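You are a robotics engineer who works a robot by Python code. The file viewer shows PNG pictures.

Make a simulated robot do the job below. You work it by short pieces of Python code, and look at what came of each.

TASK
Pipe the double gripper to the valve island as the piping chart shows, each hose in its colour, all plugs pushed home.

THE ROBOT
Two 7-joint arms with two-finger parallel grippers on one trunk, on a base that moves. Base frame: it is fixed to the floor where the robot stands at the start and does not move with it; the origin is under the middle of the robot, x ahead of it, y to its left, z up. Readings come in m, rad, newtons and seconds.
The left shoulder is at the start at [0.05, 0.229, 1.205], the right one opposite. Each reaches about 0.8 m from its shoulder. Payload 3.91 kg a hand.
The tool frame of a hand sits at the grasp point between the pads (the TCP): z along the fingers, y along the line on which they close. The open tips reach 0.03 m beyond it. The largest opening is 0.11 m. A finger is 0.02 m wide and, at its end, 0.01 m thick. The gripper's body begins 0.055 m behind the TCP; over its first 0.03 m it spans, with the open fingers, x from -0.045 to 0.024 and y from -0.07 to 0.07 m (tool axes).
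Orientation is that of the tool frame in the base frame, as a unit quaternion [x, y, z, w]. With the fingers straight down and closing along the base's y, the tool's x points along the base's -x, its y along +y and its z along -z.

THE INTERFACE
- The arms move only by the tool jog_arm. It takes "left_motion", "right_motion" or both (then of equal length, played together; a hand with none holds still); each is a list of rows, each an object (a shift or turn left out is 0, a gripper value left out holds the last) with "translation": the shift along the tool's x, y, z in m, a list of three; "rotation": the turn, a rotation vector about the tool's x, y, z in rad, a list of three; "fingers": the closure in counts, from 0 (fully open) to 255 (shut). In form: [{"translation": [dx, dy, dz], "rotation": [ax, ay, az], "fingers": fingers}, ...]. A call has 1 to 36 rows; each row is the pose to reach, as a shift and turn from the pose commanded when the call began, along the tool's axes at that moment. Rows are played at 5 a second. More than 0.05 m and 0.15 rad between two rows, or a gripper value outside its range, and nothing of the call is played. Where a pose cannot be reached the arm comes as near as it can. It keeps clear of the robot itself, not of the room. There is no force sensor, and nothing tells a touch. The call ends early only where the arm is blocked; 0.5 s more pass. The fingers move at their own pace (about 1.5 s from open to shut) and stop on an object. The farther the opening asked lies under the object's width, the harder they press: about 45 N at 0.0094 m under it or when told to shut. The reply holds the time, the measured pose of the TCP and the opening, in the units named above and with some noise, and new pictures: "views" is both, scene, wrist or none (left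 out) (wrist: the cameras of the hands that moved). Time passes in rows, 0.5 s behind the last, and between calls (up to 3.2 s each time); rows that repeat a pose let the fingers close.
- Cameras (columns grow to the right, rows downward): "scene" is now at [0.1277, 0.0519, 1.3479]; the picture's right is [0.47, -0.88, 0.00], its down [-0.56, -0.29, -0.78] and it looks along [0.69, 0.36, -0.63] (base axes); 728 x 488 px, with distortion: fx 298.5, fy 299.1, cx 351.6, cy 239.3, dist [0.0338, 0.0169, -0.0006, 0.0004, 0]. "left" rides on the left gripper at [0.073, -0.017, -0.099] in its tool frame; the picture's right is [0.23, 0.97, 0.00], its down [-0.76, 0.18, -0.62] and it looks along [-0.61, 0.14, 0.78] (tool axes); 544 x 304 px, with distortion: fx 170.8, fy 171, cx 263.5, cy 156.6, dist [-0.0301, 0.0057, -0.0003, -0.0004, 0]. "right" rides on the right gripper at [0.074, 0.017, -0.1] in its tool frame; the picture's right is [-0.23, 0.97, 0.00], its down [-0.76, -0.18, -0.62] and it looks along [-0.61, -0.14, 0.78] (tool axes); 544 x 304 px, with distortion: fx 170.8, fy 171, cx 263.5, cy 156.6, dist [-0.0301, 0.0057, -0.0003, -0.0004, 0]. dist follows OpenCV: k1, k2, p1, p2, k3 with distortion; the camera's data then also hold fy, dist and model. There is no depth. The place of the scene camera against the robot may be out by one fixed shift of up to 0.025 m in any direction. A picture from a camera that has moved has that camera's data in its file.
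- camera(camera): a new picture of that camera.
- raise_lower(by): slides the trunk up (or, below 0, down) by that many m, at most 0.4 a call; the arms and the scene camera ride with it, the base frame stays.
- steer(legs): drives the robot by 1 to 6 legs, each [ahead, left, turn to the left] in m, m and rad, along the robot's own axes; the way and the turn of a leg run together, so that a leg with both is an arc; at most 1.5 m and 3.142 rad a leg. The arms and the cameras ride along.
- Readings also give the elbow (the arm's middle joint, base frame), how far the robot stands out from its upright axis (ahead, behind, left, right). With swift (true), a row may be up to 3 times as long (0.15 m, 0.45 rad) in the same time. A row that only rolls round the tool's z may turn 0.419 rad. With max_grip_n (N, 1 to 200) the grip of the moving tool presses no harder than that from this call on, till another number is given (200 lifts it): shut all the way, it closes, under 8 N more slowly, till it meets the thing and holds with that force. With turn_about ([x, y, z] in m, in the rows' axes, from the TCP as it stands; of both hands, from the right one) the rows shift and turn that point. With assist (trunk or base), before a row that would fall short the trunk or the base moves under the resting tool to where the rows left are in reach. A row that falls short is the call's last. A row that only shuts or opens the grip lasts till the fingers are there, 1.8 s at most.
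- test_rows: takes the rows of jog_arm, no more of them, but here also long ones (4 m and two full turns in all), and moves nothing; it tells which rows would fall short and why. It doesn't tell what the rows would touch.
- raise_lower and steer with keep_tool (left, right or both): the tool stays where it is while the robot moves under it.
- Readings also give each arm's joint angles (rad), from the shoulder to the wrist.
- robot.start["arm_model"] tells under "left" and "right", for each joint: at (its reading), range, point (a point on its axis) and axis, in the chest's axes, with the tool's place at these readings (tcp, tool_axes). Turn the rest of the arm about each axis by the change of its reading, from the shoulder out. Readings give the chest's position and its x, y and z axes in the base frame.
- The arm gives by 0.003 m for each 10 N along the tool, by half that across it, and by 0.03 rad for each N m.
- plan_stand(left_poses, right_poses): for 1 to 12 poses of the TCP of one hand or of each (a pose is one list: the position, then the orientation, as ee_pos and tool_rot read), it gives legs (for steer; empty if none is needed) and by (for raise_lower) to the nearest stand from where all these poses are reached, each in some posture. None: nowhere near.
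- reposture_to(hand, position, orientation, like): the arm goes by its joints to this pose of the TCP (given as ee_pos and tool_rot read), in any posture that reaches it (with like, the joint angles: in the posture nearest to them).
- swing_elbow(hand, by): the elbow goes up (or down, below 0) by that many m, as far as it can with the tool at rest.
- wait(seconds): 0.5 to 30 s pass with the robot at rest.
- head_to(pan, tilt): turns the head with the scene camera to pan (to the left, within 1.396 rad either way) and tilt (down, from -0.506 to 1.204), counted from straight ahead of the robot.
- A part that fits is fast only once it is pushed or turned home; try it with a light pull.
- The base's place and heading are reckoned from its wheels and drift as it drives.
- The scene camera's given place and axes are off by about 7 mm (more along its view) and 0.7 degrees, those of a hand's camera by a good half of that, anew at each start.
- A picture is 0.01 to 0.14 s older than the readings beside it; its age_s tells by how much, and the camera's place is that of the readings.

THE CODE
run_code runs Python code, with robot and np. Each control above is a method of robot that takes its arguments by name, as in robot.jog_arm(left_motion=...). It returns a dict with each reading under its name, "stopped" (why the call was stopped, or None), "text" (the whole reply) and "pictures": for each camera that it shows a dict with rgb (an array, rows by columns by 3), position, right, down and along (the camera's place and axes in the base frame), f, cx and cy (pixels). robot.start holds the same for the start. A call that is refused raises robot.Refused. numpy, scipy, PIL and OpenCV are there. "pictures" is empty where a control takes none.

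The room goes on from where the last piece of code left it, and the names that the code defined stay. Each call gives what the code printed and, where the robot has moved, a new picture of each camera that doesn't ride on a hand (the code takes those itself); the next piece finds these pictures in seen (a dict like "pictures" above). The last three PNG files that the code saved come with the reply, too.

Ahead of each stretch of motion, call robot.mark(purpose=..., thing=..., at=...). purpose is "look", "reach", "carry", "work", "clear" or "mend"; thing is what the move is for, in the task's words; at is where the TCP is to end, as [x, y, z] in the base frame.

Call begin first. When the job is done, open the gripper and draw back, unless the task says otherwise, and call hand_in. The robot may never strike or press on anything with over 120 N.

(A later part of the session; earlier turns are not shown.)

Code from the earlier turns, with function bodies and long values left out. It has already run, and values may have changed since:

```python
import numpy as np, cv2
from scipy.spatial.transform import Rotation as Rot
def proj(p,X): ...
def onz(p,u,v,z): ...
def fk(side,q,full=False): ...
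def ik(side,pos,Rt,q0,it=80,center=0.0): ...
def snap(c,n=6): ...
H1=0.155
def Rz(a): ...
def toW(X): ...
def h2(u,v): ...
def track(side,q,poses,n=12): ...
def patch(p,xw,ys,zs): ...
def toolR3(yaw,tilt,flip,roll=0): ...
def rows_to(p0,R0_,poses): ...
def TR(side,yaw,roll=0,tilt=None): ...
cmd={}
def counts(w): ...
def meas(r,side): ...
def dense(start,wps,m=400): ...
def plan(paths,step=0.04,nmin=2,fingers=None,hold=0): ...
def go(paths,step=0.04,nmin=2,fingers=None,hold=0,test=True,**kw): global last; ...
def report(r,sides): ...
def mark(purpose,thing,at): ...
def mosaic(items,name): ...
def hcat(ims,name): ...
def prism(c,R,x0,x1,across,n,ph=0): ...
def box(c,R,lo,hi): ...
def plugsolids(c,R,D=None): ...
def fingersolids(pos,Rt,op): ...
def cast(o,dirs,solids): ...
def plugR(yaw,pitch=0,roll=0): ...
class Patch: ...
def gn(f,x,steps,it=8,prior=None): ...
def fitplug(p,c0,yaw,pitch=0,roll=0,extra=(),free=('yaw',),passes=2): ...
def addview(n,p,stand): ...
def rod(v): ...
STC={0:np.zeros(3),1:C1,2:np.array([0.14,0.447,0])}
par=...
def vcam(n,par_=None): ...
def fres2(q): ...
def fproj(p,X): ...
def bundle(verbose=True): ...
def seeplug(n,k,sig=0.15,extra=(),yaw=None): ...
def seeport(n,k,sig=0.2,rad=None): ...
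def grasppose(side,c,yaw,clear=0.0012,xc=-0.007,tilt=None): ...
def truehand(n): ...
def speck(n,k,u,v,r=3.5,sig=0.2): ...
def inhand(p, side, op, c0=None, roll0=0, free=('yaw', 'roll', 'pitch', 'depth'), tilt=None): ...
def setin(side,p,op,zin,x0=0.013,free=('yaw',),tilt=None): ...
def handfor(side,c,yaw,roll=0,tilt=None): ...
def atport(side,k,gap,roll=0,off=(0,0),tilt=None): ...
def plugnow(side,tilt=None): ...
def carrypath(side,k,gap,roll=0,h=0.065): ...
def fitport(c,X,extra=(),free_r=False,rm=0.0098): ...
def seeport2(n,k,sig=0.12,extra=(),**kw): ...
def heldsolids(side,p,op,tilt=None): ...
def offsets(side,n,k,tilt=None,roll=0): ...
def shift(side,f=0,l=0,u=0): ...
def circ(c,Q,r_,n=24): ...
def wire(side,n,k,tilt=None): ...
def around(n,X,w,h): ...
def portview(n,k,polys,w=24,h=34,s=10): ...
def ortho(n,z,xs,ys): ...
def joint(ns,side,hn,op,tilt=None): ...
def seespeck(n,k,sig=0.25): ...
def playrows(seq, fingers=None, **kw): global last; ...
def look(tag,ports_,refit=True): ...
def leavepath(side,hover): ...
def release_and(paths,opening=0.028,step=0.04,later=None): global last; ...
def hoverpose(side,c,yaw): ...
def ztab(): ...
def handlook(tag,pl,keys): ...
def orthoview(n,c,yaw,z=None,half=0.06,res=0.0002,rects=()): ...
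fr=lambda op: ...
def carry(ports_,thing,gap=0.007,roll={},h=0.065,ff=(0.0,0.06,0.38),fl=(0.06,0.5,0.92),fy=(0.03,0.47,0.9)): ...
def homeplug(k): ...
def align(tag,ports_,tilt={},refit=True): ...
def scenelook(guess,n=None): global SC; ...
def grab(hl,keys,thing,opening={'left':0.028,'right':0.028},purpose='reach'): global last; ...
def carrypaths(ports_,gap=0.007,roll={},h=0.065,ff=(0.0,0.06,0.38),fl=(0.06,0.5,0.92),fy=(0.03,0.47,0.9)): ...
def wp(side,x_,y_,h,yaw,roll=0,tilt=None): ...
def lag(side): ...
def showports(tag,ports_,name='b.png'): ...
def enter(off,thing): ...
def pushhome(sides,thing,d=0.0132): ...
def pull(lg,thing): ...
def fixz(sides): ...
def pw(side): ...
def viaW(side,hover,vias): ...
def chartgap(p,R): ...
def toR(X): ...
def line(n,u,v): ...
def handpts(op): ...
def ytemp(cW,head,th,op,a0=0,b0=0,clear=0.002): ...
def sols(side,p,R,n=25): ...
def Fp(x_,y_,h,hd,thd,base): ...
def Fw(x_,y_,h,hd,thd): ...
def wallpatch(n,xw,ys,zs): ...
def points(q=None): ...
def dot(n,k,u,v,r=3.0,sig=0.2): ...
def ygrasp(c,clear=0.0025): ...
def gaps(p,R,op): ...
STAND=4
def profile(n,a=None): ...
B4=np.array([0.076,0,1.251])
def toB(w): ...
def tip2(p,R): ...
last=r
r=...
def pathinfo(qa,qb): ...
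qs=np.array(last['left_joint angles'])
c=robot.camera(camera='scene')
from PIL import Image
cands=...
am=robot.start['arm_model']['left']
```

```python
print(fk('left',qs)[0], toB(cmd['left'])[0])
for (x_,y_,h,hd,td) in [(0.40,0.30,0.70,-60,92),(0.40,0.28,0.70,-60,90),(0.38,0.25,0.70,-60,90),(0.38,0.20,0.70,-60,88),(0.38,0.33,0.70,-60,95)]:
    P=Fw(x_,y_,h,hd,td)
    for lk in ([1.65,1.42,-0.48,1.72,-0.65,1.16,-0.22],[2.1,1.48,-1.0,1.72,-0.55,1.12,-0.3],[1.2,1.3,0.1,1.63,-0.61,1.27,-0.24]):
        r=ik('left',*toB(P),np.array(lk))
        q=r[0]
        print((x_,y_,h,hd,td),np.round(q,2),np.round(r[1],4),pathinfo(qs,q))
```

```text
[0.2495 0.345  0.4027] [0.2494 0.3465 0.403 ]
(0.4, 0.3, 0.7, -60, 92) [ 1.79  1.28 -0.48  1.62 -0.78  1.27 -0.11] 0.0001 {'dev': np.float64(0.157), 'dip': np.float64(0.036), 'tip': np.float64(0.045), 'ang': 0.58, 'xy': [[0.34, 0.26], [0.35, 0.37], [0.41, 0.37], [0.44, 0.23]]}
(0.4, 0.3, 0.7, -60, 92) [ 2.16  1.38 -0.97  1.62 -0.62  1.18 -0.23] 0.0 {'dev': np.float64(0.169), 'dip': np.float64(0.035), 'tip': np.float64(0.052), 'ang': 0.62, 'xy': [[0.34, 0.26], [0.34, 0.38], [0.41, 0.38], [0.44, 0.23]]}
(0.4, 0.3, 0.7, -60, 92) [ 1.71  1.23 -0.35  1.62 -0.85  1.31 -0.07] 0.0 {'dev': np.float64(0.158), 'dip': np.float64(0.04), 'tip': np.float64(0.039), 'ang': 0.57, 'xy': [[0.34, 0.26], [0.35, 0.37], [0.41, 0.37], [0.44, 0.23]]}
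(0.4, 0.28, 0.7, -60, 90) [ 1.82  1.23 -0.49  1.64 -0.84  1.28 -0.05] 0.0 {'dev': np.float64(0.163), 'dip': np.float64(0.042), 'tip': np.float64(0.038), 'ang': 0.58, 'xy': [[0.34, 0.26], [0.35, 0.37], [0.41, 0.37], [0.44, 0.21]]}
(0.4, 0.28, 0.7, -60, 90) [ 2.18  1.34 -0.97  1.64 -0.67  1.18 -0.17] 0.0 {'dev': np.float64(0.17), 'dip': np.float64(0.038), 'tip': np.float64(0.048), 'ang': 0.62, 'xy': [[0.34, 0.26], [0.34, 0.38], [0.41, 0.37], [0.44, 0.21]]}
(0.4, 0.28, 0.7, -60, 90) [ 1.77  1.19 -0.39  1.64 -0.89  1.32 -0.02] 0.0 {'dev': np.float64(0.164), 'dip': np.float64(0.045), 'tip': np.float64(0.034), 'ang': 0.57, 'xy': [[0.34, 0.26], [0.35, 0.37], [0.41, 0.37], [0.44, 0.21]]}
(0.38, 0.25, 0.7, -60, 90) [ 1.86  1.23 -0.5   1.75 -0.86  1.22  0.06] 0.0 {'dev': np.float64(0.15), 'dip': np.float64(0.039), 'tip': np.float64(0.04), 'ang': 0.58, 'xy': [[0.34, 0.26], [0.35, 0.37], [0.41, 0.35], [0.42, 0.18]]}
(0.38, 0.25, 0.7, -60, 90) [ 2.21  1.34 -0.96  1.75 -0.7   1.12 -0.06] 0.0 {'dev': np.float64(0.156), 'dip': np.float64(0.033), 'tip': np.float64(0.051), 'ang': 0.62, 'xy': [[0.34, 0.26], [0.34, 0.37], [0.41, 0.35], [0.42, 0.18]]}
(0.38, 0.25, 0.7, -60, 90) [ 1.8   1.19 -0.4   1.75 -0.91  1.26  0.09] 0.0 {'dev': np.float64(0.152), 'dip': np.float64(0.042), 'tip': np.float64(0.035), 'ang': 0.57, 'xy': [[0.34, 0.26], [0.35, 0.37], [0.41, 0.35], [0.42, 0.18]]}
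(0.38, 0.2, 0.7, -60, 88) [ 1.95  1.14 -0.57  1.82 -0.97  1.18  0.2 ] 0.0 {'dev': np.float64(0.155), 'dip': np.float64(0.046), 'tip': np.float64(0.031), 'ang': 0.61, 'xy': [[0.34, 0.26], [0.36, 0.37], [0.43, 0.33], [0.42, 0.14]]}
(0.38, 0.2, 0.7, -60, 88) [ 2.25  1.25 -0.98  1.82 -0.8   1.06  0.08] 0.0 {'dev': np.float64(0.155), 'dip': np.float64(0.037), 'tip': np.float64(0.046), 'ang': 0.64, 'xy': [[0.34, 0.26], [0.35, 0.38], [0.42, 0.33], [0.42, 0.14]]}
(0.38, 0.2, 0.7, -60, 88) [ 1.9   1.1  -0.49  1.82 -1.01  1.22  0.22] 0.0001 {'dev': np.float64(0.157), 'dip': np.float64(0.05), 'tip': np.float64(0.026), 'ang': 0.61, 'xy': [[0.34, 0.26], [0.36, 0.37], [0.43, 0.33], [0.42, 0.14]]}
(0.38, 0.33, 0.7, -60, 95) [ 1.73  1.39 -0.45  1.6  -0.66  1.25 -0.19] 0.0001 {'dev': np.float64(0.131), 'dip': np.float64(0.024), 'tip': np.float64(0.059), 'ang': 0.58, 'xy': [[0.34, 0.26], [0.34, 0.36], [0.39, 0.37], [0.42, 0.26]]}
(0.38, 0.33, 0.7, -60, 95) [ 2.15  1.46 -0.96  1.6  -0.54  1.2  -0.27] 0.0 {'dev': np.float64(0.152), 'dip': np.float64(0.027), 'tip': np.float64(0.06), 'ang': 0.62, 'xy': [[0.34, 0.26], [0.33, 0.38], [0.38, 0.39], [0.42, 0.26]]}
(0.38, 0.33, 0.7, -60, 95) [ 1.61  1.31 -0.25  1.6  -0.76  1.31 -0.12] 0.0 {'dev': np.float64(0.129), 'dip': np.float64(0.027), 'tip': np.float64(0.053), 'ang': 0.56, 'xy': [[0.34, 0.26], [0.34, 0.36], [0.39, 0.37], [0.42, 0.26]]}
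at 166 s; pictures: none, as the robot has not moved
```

```python
layp=[Fw(0.455,-0.25,0.63,-75,70),Fw(0.475,-0.08,0.575,-82,66),Fw(0.49,0.08,0.475,-88,60),Fw(0.50,0.24,0.32,-90,56),Fw(0.50,0.35,0.14,-90,54),Fw(0.50,0.385,0.03,-90,54)]
carry=[Fw(0.37,0.1,0.71,-62,84),Fw(0.375,-0.12,0.71,-65,74),Fw(0.44,-0.26,0.695,-68,73)]
q0=np.array([1.73,1.39,-0.45,1.6,-0.66,1.25,-0.19])
out=track('left',q0,[(str(i),)+toB(P) for i,P in enumerate(carry+layp)])
print(out)
```

```text
left 0 [ 2.14  0.9  -0.74  1.85 -1.13  1.14  0.43] err 0.0000 margin 0.66 elbow [0.21 0.46 1.33]
left 1 [ 2.32  0.27 -0.95  1.55 -1.41  1.13  0.62] err 0.0000 margin 0.64 elbow [0.26 0.3  1.42]
left 2 [ 2.32 -0.12 -1.09  1.06 -1.41  0.96  0.37] err 0.0000 margin 0.28 elbow [0.27 0.17 1.42]
left 3 [ 2.19 -0.02 -1.17  1.23 -1.3   0.88  0.24] err 0.0000 margin 0.30 elbow [0.3  0.2  1.39]
left 4 [ 1.94  0.44 -1.04  1.6  -1.09  1.06 -0.03] err 0.0000 margin 0.43 elbow [0.31 0.35 1.32]
left 5 [ 1.69  0.87 -0.99  1.75 -0.84  1.28 -0.46] err 0.0000 margin 0.73 elbow [0.26 0.46 1.24]
left 6 [ 1.39  1.28 -1.1   1.72 -0.71  1.41 -1.08] err 0.0000 margin 0.60 elbow [0.16 0.52 1.19]
left 7 [ 1.05  1.34 -1.24  1.42 -0.7   1.41 -1.69] err 0.0000 margin 0.60 elbow [0.13 0.53 1.17]
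left 8 [ 0.84  1.18 -1.22  1.09 -0.71  1.42 -1.98] err 0.0000 margin 0.58 elbow [0.15 0.51 1.12]
[ 0.8417  1.1831 -1.2188  1.0947 -0.7074  1.4249 -1.9767]
at 166 s; pictures: none, as the robot has not moved
```

```python
from scipy.spatial.transform import Rotation as Rot
tries=[((0.38,0.33,0.70,-60,95),[1.73,1.39,-0.45,1.6,-0.66,1.25,-0.19]),
((0.38,0.33,0.70,-60,95),[2.15,1.46,-0.96,1.6,-0.54,1.2,-0.27]),
((0.36,0.37,0.69,-60,100),[1.55,1.55,-0.4,1.63,-0.6,1.2,-0.24]),
((0.36,0.37,0.68,-60,100),[0.91,1.41,0.39,1.63,-0.61,1.27,-0.24])]
okk=False
for a,lk in tries:
    P=Fw(*a)
    mark('mend','yellow hose',P[0])
    try:
        r=robot.reposture_to(hand='left',position=P[0].tolist(),orientation=Rot.from_matrix(P[1]).as_quat().tolist(),like=lk)
        okk=True; print('ok',a,lk); break
    except robot.Refused as e:
        print('refused',a,str(e)[:200])
if okk:
    last=r; print(r['text'])
    cmd['left']=P
```

```text
refused (0.38, 0.33, 0.7, -60, 95) it found no way there; nothing moved
refused (0.38, 0.33, 0.7, -60, 95) it found no way there; nothing moved
refused (0.36, 0.37, 0.69, -60, 100) it found no way there; nothing moved
refused (0.36, 0.37, 0.68, -60, 100) it found no way there; nothing moved
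at 166 s; pictures: scene
```

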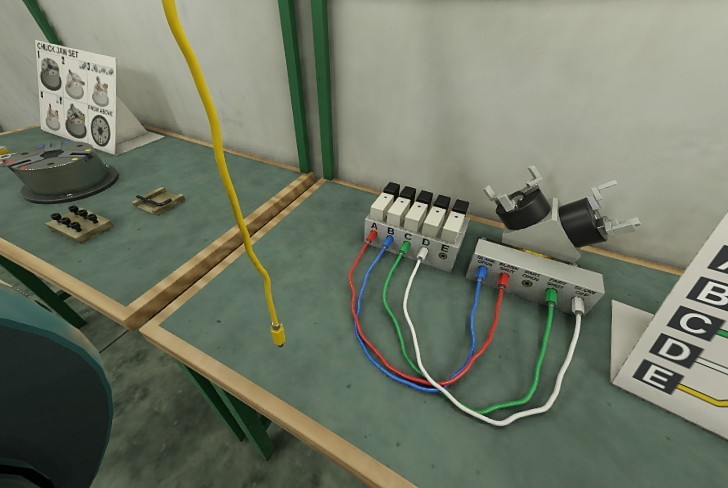

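```python
def mkrows(side,poses):
    p0,R0=cmd[side]
    return [{'translation':(R0.T@(p-p0)).tolist(),'rotation':Rot.from_matrix(R0.T@R).as_rotvec().tolist()} for p,R in poses]
def trows(side,poses):
    try:
        r=robot.test_rows(**{side+'_motion':mkrows(side,poses)})
        return r['text']
    except robot.Refused as e:
        return 'REF '+str(e)
for D_ in [[Fw(0.36,0.37,0.68,-60,100)],[Fw(0.36,0.37,0.67,-60,110)],[Fw(0.36,0.37,0.67,-45,110),Fw(0.42,0.28,0.67,-45,105)],[Fw(0.40,0.40,0.66,-30,110),Fw(0.45,0.25,0.66,-40,105)]]:
    print(trows('left',D_+carry+layp)[:900]);print()
```

```text
left hand would fall short: row 3, 4, 5, 6, 10 (row 3: joint 2 at its end (1 is at the shoulder); short by 0.055 m and 0.052 rad; another posture of the arm reaches the last pose; with assist the robot looks for a place from which the rows are in reach)

left hand would fall short: row 3, 4, 5, 6, 10 (row 3: joint 2 at its end (1 is at the shoulder); short by 0.056 m and 0.052 rad; another posture of the arm reaches the last pose; with assist the robot looks for a place from which the rows are in reach)

left hand would fall short: row 4, 5, 6, 7, 11 (row 4: joint 2 at its end (1 is at the shoulder); short by 0.059 m and 0.052 rad; another posture of the arm reaches the last pose; with assist the robot looks for a place from which the rows are in reach)

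left hand would fall short: row 4, 5, 6, 7, 11 (row 4: joint 2 at its end (1 is at the shoulder); short by 0.056 m and 0.052 rad; another posture of the arm reaches the last pose; with assist the robot looks for a place from which the rows are in reach)
at 166 s; pictures: scene
```

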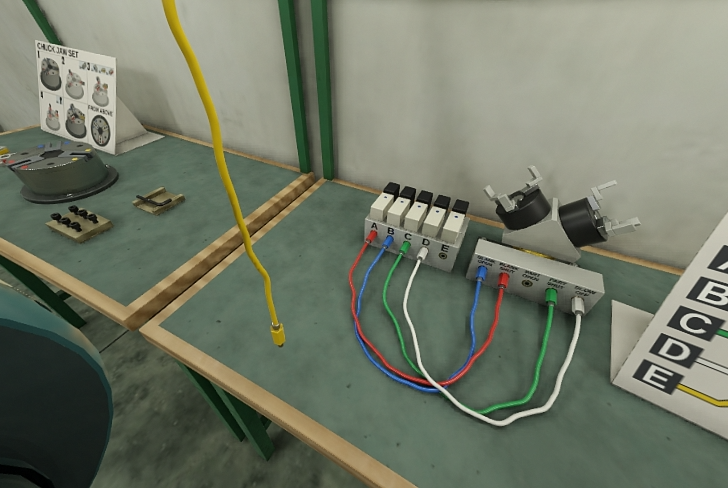

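```python
pl_=robot.camera(camera='left')['pictures']['left']
Image.fromarray(pl_['rgb']).resize((1632,912),Image.LANCZOS).save('a.png')
print({k:pl_[k] for k in pl_ if k!='rgb'})
Image.fromarray(robot.start['pictures']['scene']['rgb']).resize((1456,976),Image.LANCZOS).save('b.png') if 'scene' in robot.start.get('pictures',{}) else print('no start pic')
```

```text
{'position': array([0.3248, 0.9038, 1.7516]), 'right': array([-0.9039, -0.3683,  0.2178]), 'down': array([-0.4247,  0.7101, -0.5617]), 'along': array([ 0.0522, -0.6001, -0.7982]), 'f': 170.8, 'cx': 263.5, 'cy': 156.6, 'fy': 171.0, 'dist': array([-0.0301,  0.0057, -0.0003, -0.0004,  0.    ]), 'model': 'radial', 'age_s': 0.044}
at 166 s; pictures: a.png, b.png
```

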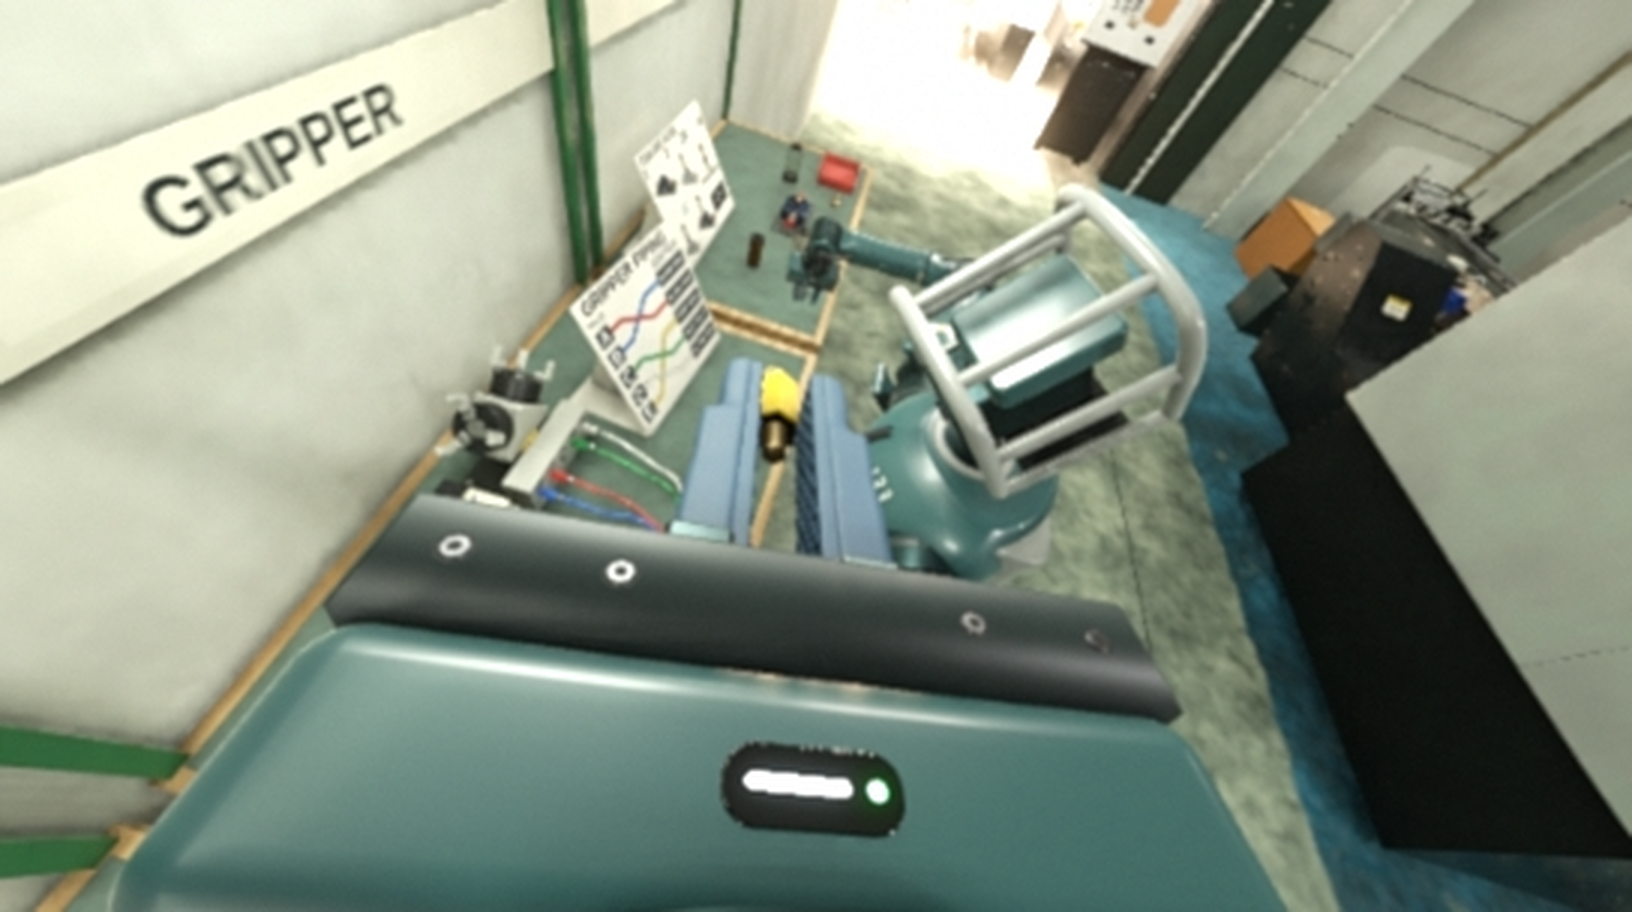

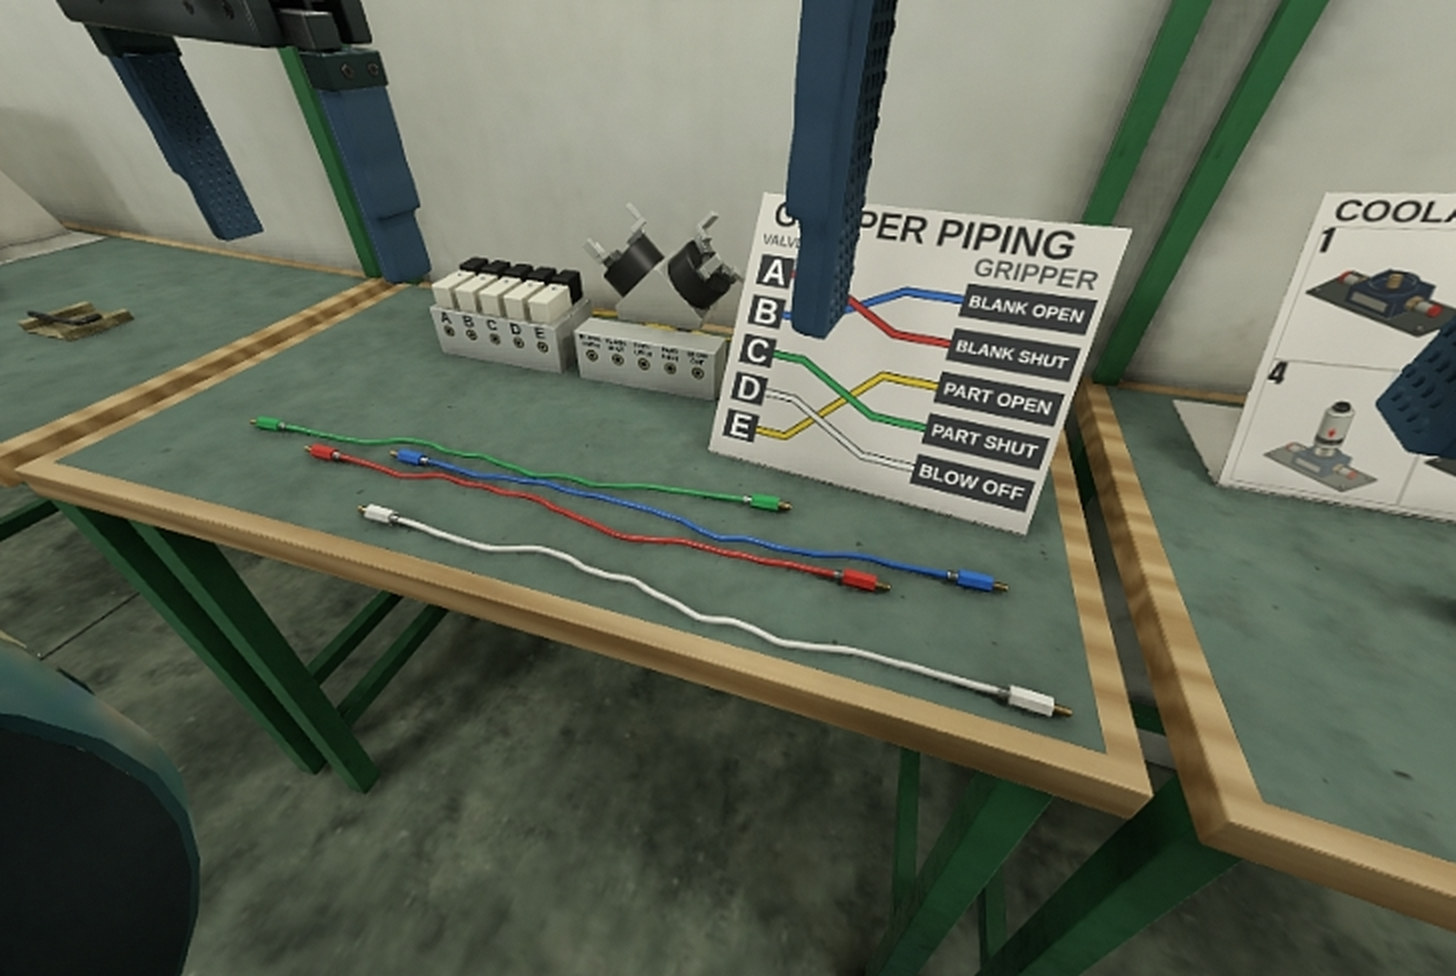

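```python
import time
rng=np.random.default_rng(1)
t0=time.time();found=[];n=0
goal=[Fw(0.40,0.05,0.70,-62,84),Fw(0.44,-0.26,0.695,-68,73)]
while time.time()-t0<40 and n<400:
    n+=1
    a=(rng.uniform(0.28,0.55),rng.uniform(0.2,0.55),0.665,rng.uniform(-110,10),rng.uniform(80,120))
    b=(rng.uniform(0.38,0.62),rng.uniform(0.1,0.4),0.665,a[3]+rng.uniform(-25,25),a[4]+rng.uniform(-15,5))
    t=trows('left',[Fw(*a),Fw(*b)]+goal)
    if 'fall short' not in t:
        found.append((np.round(a,2),np.round(b,2),t[:100]))
print(n,len(found),time.time()-t0)
for f in found[:30]:print(f)
```

```text
97 16 40.30300211906433
(array([  0.32,   0.49,   0.66, -28.01, 111.48]), array([  0.43,   0.34,   0.66, -43.44,  98.11]), 'every row is in reach')
(array([  0.31,   0.42,   0.66, -64.35, 109.01]), array([  0.54,   0.23,   0.66, -45.98, 106.65]), 'every row is in reach')
(array([  0.39,   0.54,   0.66, -34.97, 107.74]), array([  0.51,   0.19,   0.66, -40.19, 111.56]), 'every row is in reach')
(array([  0.29,   0.27,   0.66, -29.04, 102.82]), array([  0.42,   0.39,   0.66, -46.32,  98.03]), 'every row is in reach')
(array([  0.45,   0.29,   0.66, -62.09, 117.88]), array([  0.54,   0.28,   0.66, -83.82, 103.92]), 'every row is in reach')
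(array([  0.41,   0.38,   0.66, -52.52, 101.65]), array([  0.43,   0.33,   0.66, -63.62, 104.9 ]), 'every row is in reach')
(array([  0.4 ,   0.42,   0.66, -64.26, 107.03]), array([  0.43,   0.21,   0.66, -62.1 , 100.58]), 'every row is in reach')
(array([  0.31,   0.54,   0.66, -27.04, 113.32]), array([  0.47,   0.38,   0.66, -11.42, 117.91]), 'every row is in reach')
(array([  0.33,   0.37,   0.66, -63.7 , 104.56]), array([  0.44,   0.13,   0.66, -64.87, 102.35]), 'every row is in reach')
(array([  0.41,   0.48,   0.66, -32.85, 102.5 ]), array([  0.59,   0.16,   0.66, -52.64,  95.37]), 'every row is in reach')
(array([  0.45,   0.48,   0.66,  -3.41, 116.23]), array([  0.6 ,   0.13,   0.66,  -9.59, 110.36]), 'every row is in reach')
(array([  0.36,   0.39,   0.66, -66.43, 115.31]), array([  0.43,   0.27,   0.66, -52.54, 118.9 ]), 'every row is in reach')
(array([  0.3 ,   0.31,   0.66, -79.37, 109.84]), array([  0.47,   0.13,   0.66, -85.85, 101.38]), 'every row is in reach')
(array([  0.42,   0.36,   0.66, -40.35, 112.56]), array([  0.43,   0.25,   0.66, -60.45, 107.83]), 'every row is in reach')
(array([  0.32,   0.37,   0.66, -67.02, 101.76]), array([  0.52,   0.29,   0.66, -70.4 , 104.5 ]), 'every row is in reach')
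(array([  0.4 ,   0.3 ,   0.66, -68.81, 119.74]), array([  0.61,   0.13,   0.66, -78.05, 119.13]), 'every row is in reach')
at 166 s; pictures: scene
```

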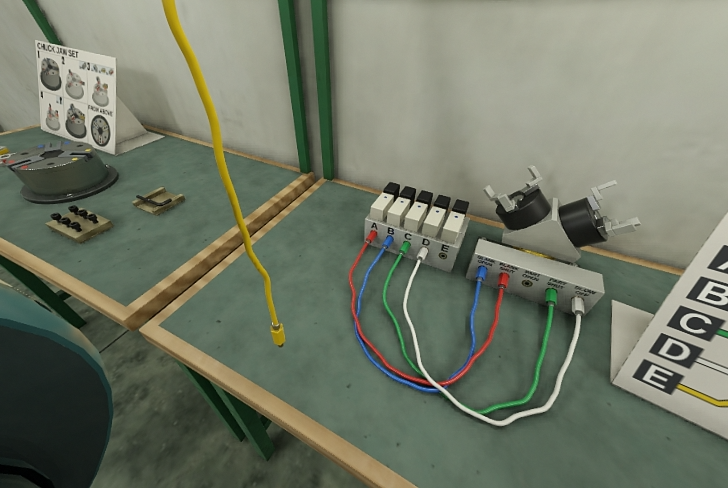

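```python
RAMP=6.5
def tryplan(path,step):
    seq=plan({'left':path},step=step)
    return seq
for vias in ([(0.35,0.35,0.665,-66,106),(0.42,0.20,0.668,-64,104)],[(0.36,0.36,0.665,-66,108),(0.42,0.20,0.665,-64,106)],[(0.35,0.33,0.665,-70,108),(0.41,0.15,0.67,-66,102)]):
    path=[Fw(*v) for v in vias]+[Fw(0.42,-0.02,0.685,-64,88),Fw(0.44,-0.26,0.69,-68,73)]
    seq=tryplan(path,0.035)
    s=seq['left'] if isinstance(seq,dict) else seq
    print(type(seq),len(s))
    try:
        print(trows('left',s[:36]))
        print('tip',np.round([tip2(toW(p),Rz(-H1)@R) for p,R in s[::3]],3).tolist())
    except Exception as e: print('ERR',e)
```

```text
<class 'tuple'> 2
ERR not enough values to unpack (expected 2, got 1)
<class 'tuple'> 2
ERR not enough values to unpack (expected 2, got 1)
<class 'tuple'> 2
ERR not enough values to unpack (expected 2, got 1)
at 166 s; pictures: none, as the robot has not moved
```

```python
print([type(x) for x in seq], seq[1] if not isinstance(seq[1],dict) else seq[1].keys())
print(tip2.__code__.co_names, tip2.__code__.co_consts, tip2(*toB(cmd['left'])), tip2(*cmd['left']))
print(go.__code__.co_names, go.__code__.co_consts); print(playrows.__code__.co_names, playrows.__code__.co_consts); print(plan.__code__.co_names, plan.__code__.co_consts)
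for vias in ([(0.35,0.35,0.665,-66,106),(0.42,0.20,0.668,-64,104)],[(0.36,0.36,0.665,-66,108),(0.42,0.20,0.665,-64,106)],[(0.35,0.33,0.665,-70,108),(0.41,0.15,0.67,-66,102)]):
    path=[Fw(*v) for v in vias]+[Fw(0.42,-0.02,0.685,-64,88),Fw(0.44,-0.26,0.69,-68,73)]
    s=plan({'left':path},step=0.035)[0]['left']
    print(len(s), trows('left',s[:36]))
    print('tip',np.round([tip2(*toB(P)) for P in s[::3]],3).tolist())
```

```text
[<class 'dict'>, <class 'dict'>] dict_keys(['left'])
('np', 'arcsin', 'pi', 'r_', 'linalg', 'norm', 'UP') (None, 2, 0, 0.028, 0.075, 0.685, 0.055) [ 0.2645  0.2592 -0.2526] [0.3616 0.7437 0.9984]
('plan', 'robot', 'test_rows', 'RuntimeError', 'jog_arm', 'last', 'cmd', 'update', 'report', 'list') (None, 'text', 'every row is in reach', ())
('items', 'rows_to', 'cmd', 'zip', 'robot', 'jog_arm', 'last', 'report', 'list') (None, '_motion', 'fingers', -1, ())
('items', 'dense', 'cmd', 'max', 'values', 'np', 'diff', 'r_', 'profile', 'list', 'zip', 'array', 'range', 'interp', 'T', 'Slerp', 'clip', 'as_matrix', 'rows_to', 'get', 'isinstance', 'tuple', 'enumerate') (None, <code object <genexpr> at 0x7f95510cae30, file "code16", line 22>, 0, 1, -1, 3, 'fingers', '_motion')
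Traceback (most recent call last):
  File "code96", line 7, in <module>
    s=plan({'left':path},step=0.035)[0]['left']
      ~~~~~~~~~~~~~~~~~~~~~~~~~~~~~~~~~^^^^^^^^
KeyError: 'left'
at 166 s; pictures: none, as the robot has not moved
```

```python
for vias in ([(0.35,0.35,0.665,-66,106),(0.42,0.20,0.668,-64,104)],[(0.36,0.36,0.665,-66,108),(0.42,0.20,0.665,-64,106)],[(0.35,0.33,0.665,-70,108),(0.41,0.15,0.67,-66,102)]):
    path=[Fw(*v) for v in vias]+[Fw(0.42,-0.02,0.685,-64,88),Fw(0.44,-0.26,0.69,-68,73)]
    kw,fin=plan({'left':path},step=0.035)
    rows=kw['left_motion']
    print(len(rows), robot.test_rows(left_motion=rows[:36])['text'])
    p0,R0=cmd['left']
    s=[(p0+R0@np.array(r['translation']),R0@Rot.from_rotvec(r['rotation']).as_matrix()) for r in rows]
    print('tip',np.round([tip2(*toB(P))+B4-[0,0,0.879] for P in s[::3]],3).tolist())
```

```text
30 every row is in reach
tip [[0.341, 0.26, 0.118], [0.349, 0.265, 0.104], [0.367, 0.27, 0.079], [0.411, 0.234, 0.064], [0.454, 0.14, 0.064], [0.459, 0.04, 0.063], [0.452, -0.058, 0.061], [0.453, -0.157, 0.057], [0.458, -0.252, 0.052], [0.462, -0.306, 0.049]]
31 every row is in reach
tip [[0.341, 0.26, 0.118], [0.35, 0.268, 0.106], [0.369, 0.277, 0.083], [0.412, 0.256, 0.066], [0.45, 0.162, 0.065], [0.46, 0.063, 0.062], [0.454, -0.032, 0.061], [0.452, -0.128, 0.058], [0.456, -0.226, 0.054], [0.461, -0.294, 0.05], [0.463, -0.316, 0.048]]
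30 every row is in reach
tip [[0.341, 0.259, 0.118], [0.346, 0.257, 0.106], [0.359, 0.25, 0.083], [0.398, 0.218, 0.066], [0.432, 0.125, 0.064], [0.449, 0.029, 0.062], [0.451, -0.065, 0.061], [0.455, -0.161, 0.057], [0.46, -0.253, 0.052], [0.462, -0.306, 0.049]]
at 166 s; pictures: scene
```

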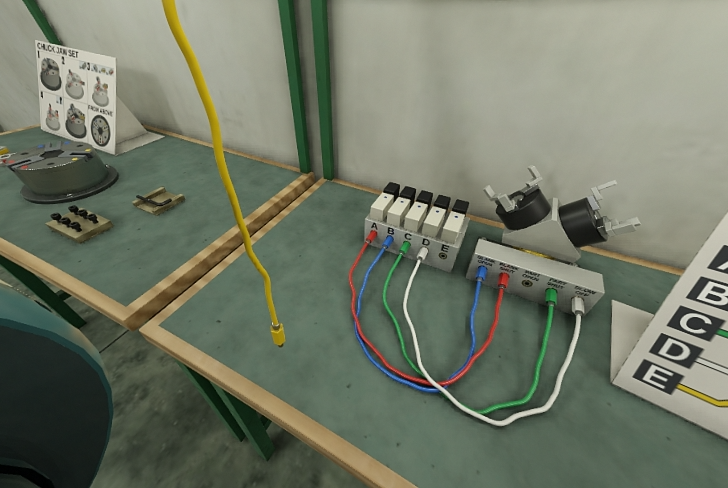

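```python
path=[Fw(0.36,0.36,0.665,-66,108),Fw(0.42,0.20,0.665,-64,106),Fw(0.42,-0.02,0.685,-64,88),Fw(0.44,-0.26,0.69,-68,73)]
mark('carry','yellow hose',path[-1][0])
r=robot.head_to(pan=0.0,tilt=0.72)
r=go({'left':path},step=0.035)
print(last['left_joint angles'],last['left_opening'],last['stopped'])
ims=[robot.camera(camera='scene')['pictures']['scene']['rgb'] for i in range(2)]
Image.fromarray(ims[0]).resize((1456,976),Image.LANCZOS).save('a.png')
```

```text
t 174.6 stopped None chest z 1.2518
  left pos [0.5261 0.2671 1.5842] err mm [-0.3 -2.  -0.2] rot err [ 0.003 -0.005  0.001] open 0.0124 q [ 2.32 -0.11 -1.1   1.09 -1.42  0.94  0.39]
[2.321, -0.112, -1.105, 1.093, -1.417, 0.944, 0.393] 0.0124 None
at 175 s; pictures: scene, a.png
```

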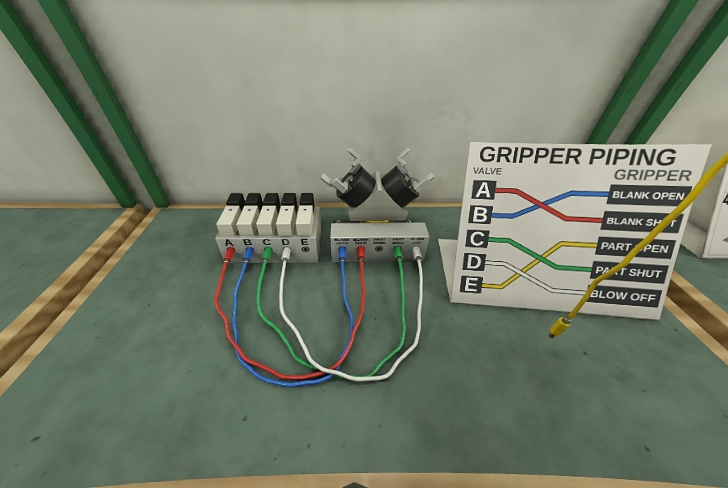

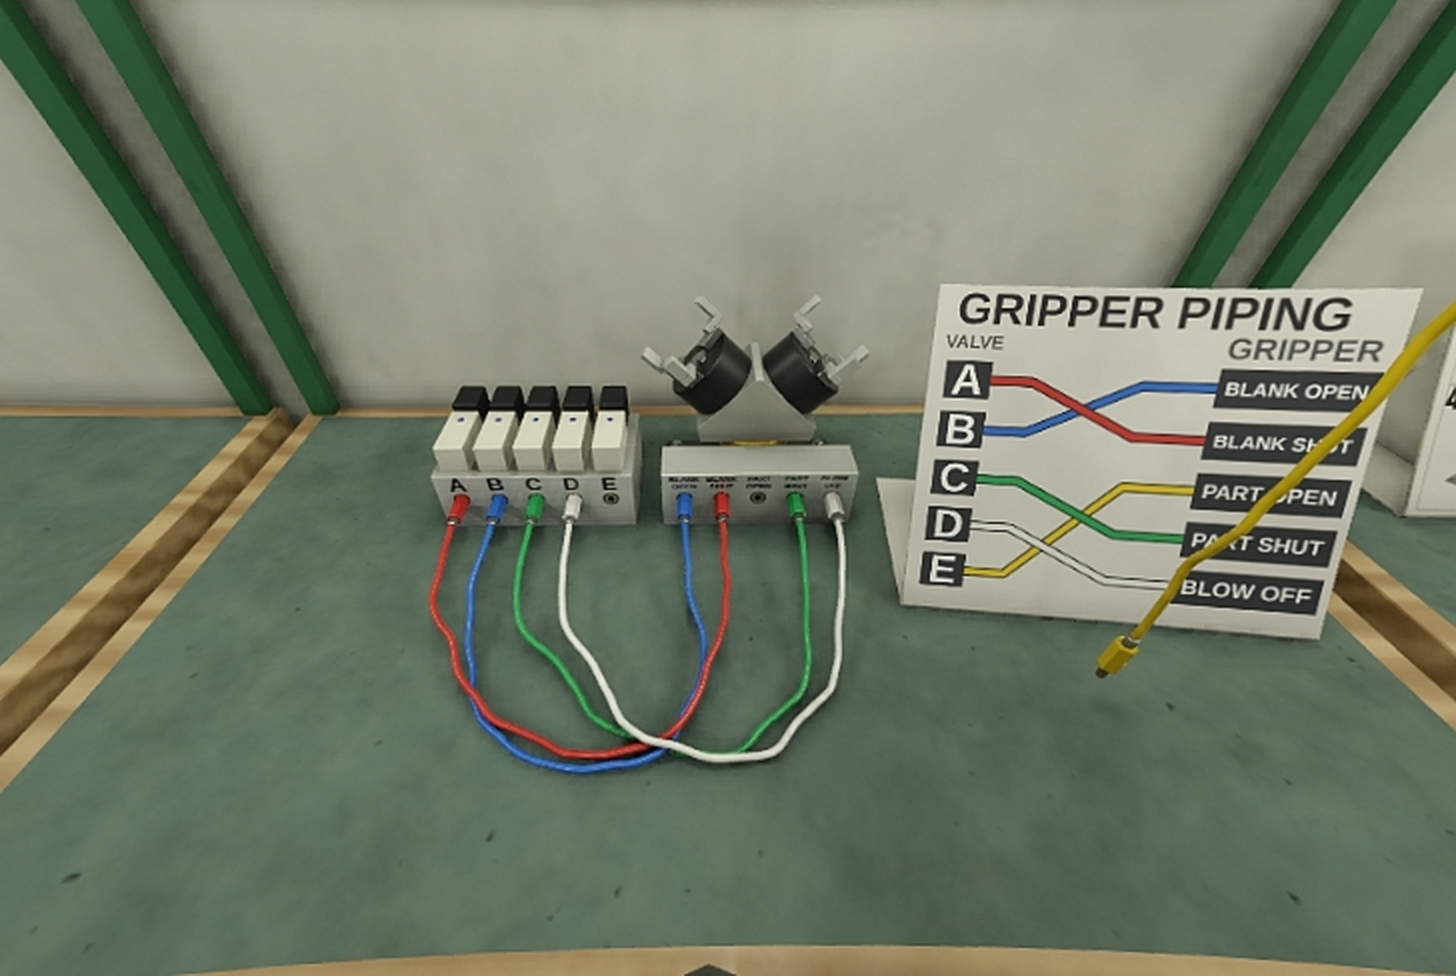

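```python
pS=snap('scene'); addview('s40',pS,STAND)
mark('carry','yellow hose',layp[-1][0])
RAMP=4
r=go({'left':layp[:3]},step=0.035)
im=robot.camera(camera='scene')['pictures']['scene']['rgb']
Image.fromarray(im).resize((1456,976),Image.LANCZOS).save('a.png')
```

```text
t 179.9 stopped None chest z 1.2518
  left pos [0.5313 0.6132 1.3759] err mm [-1.2 -0.3  0.7] rot err [ 0.     0.002 -0.002] open 0.0124 q [ 1.57  0.8  -0.81  1.75 -0.94  1.36 -0.39]
at 180 s; pictures: scene, a.png
```

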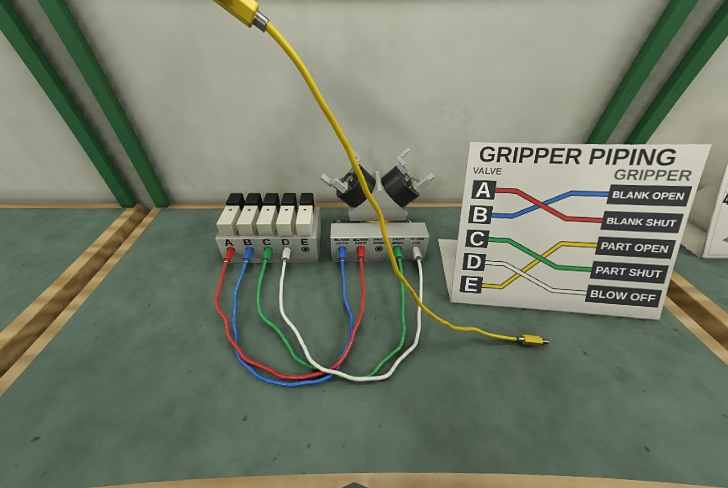

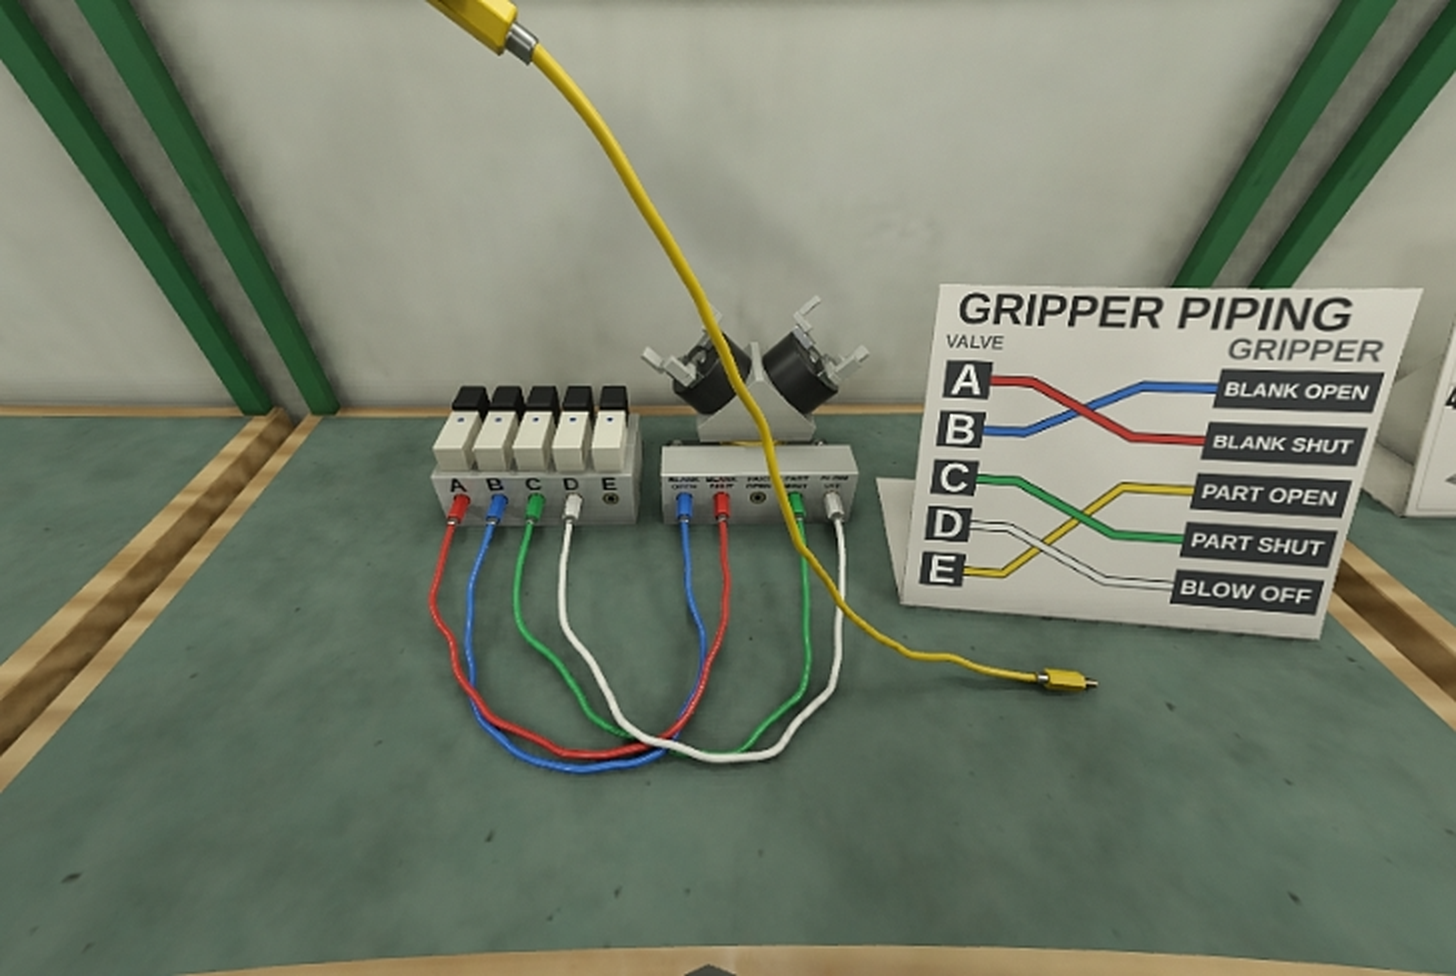

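```python
pS=snap('scene'); addview('s41',pS,STAND)
print(toW(onz(vcam('s41'),533,340.5,0.886)))
print(par.keys(), STAND)
P=points()
print([k for k in P])
for k in 'ABCDE':
    print(k,np.round(proj(vcam('s41'),P['d_'+k]),1))
for k in ('E','p3'):
    print(k,np.round(proj(vcam('s41'),P[k]),1))
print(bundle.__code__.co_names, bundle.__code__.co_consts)
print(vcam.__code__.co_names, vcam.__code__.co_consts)
Image.fromarray(pS['rgb'][185:285,205:445]).resize((1440,600),Image.LANCZOS).save('a.png')
```

```text
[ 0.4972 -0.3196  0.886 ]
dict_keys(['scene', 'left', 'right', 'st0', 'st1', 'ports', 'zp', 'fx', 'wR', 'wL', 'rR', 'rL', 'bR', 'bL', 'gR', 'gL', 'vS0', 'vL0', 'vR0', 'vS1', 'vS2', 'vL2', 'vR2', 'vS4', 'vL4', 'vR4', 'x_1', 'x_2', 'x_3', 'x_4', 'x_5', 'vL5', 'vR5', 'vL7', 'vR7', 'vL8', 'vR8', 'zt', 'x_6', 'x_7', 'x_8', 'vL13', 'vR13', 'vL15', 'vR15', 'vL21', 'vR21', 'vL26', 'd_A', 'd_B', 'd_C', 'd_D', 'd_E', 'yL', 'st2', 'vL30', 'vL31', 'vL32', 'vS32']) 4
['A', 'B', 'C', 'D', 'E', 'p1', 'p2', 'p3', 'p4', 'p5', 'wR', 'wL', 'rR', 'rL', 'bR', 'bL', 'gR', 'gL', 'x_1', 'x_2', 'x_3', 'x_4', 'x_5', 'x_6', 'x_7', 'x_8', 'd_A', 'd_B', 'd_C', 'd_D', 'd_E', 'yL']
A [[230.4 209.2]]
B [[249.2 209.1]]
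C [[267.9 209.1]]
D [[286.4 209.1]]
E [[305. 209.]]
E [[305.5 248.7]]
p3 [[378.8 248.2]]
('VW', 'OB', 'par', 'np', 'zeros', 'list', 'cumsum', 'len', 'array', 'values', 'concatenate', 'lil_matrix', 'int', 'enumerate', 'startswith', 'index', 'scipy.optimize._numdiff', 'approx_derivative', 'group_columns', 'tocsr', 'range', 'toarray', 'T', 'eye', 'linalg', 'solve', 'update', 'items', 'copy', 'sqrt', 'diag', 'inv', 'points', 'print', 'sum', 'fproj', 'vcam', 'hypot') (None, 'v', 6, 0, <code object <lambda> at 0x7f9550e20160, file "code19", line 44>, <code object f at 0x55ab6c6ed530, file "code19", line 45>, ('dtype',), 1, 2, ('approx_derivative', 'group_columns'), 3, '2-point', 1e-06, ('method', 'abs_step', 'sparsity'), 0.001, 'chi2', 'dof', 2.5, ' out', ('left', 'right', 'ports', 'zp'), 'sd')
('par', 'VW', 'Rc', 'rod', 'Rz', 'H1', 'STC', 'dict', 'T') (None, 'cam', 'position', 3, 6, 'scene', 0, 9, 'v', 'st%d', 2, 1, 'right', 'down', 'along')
at 181 s; pictures: a.png
```

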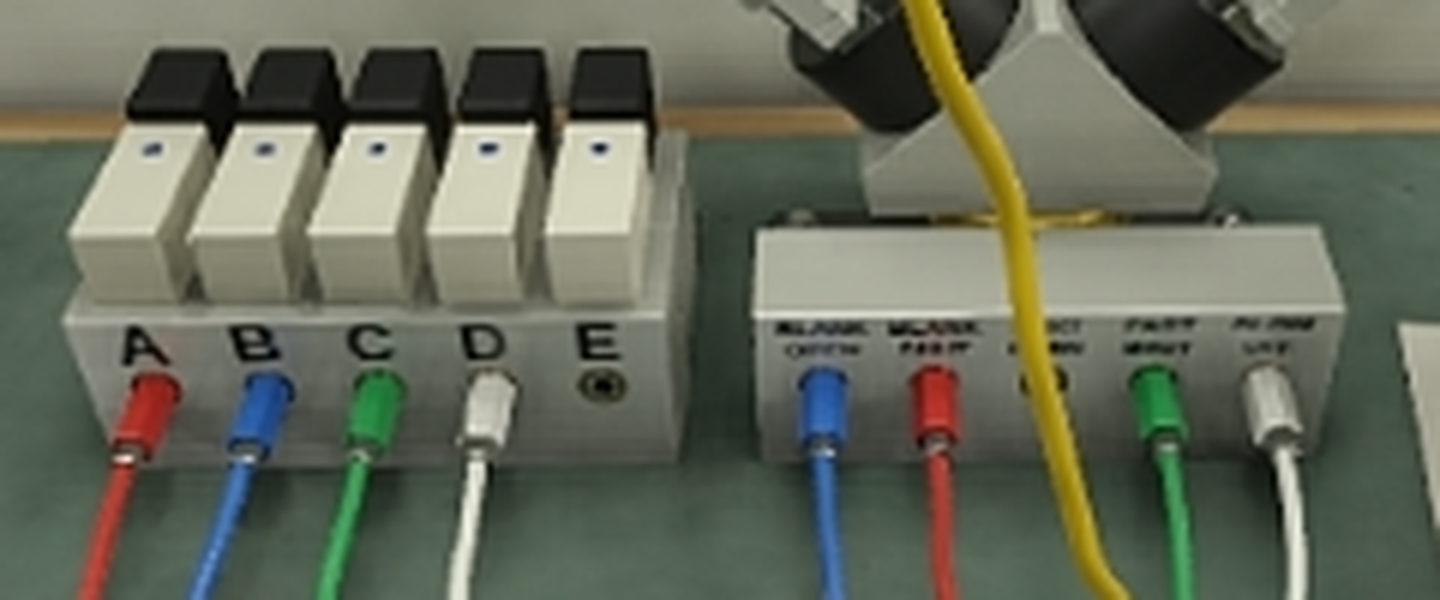

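```python
print(STC)
par['st3']=np.zeros(3)
for n in ('s40','s41'):
    for k in 'ABCDE':
        u,v=proj(vcam(n),P['d_'+k])[0]
        print(n,k,dot(n,'d_'+k,u,v))
print(seeport2('s40','E'),seeport2('s40','p3'),seeport2('s41','E'))
bundle()
P=points()
print(par['st3'],{k:np.round(toW(P[k]),4) for k in ('E','p3','D','p2','p4')})
```

```text
{0: array([0., 0., 0.]), 1: array([0.0652, 0.435 , 0.    ]), 2: array([0.14 , 0.447, 0.   ]), 3: array([0.2373, 0.5601, 0.    ]), 4: array([0.142 , 0.4466, 0.    ])}
s40 A (np.float64(230.02844424271223), np.float64(209.39621839559362))
s40 B (np.float64(248.71587539041525), np.float64(209.404354110574))
s40 C (np.float64(267.4819830092123), np.float64(209.25775959595256))
s40 D (np.float64(285.9484968387497), np.float64(209.23654464532325))
s40 E (np.float64(304.4652874157092), np.float64(209.21802903594747))
s41 A (np.float64(230.03975783287743), np.float64(209.3856942726672))
s41 B (np.float64(248.73691962127035), np.float64(209.41765175953577))
s41 C (np.float64(267.5020225051049), np.float64(209.25653294788145))
s41 D (np.float64(285.94767150354716), np.float64(209.24239166757678))
s41 E (np.float64(304.48624901613255), np.float64(209.21917158352042))
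s40 E dl,dz mm [ 1.01 -0.5 ] 7.7 []
s40 p3 dl,dz mm [ 0.8  -0.18] 6.1 []
s41 E dl,dz mm [ 1.04 -0.48] 5.8 []
None None None
chi2 220.5009375793145 dof 444
 out R0 wL [-1.0491  0.2373]
 out R0 bL [-0.7279  0.2122]
left [ 0.0032  0.0009 -0.0099  0.0002  0.003  -0.0001] sd [0.0002 0.0004 0.0005 0.0011 0.0006 0.0009]
right [-0.0025 -0.0016  0.0092  0.0011 -0.0131  0.0034] sd [0.0002 0.0005 0.0005 0.0013 0.0009 0.0007]
ports [0.7285 0.7151 0.1521 0.7649 0.4775 0.152  0.04   0.9208] sd [0.0009 0.0008 0.0022 0.0009 0.0008 0.0024 0.     0.0006]
zp [0.8862] sd [0.0006]
[-0.0004  0.001  -0.0002] {'E': array([0.6984, 0.0943, 0.9208]), 'p3': array([ 0.6979, -0.066 ,  0.9208]), 'D': array([0.6985, 0.1343, 0.9208]), 'p2': array([ 0.698 , -0.026 ,  0.9208]), 'p4': array([ 0.6977, -0.1061,  0.9208])}
at 181 s; pictures: none, as the robot has not moved
```

```python
lay2=[Fw(0.495,0.21,0.33,-90,57),Fw(0.49,0.315,0.15,-90,56),Fw(0.485,0.35,0.05,-90,56),Fw(0.485,0.352,0.012,-90,56)]
p,R=lay2[-1]
tips=[p+R@np.array([sx*0.01,0,0.03]) for sx in(-1,1)]+[p+R@np.array([-0.045,0,-0.055]),p+R@np.array([-0.045,0,-0.085])]
print([round(t[2]-0.879,4) for t in tips])
assert min(t[2] for t in tips)>0.879+0.005
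mark('carry','yellow hose',p)
r=go({'left':lay2},step=0.035)
im=robot.camera(camera='scene')['pictures']['scene']['rgb']
Image.fromarray(im).resize((1456,976),Image.LANCZOS).save('a.png')
im=robot.camera(camera='left')['pictures']['left']['rgb']
Image.fromarray(im).resize((1088,608),Image.LANCZOS).save('b.png')
```

```text
[np.float64(0.0098), np.float64(0.0264), np.float64(0.0283), np.float64(0.0451)]
t 185.2 stopped None chest z 1.253
  left pos [0.4861 0.8834 0.9176] err mm [-0.4  2.8  3.7] rot err [-0.006 -0.001 -0.002] open 0.0124 q [ 0.58  1.15 -0.93  1.2  -0.79  1.39 -1.93]
at 185 s; pictures: scene, a.png, b.png
```

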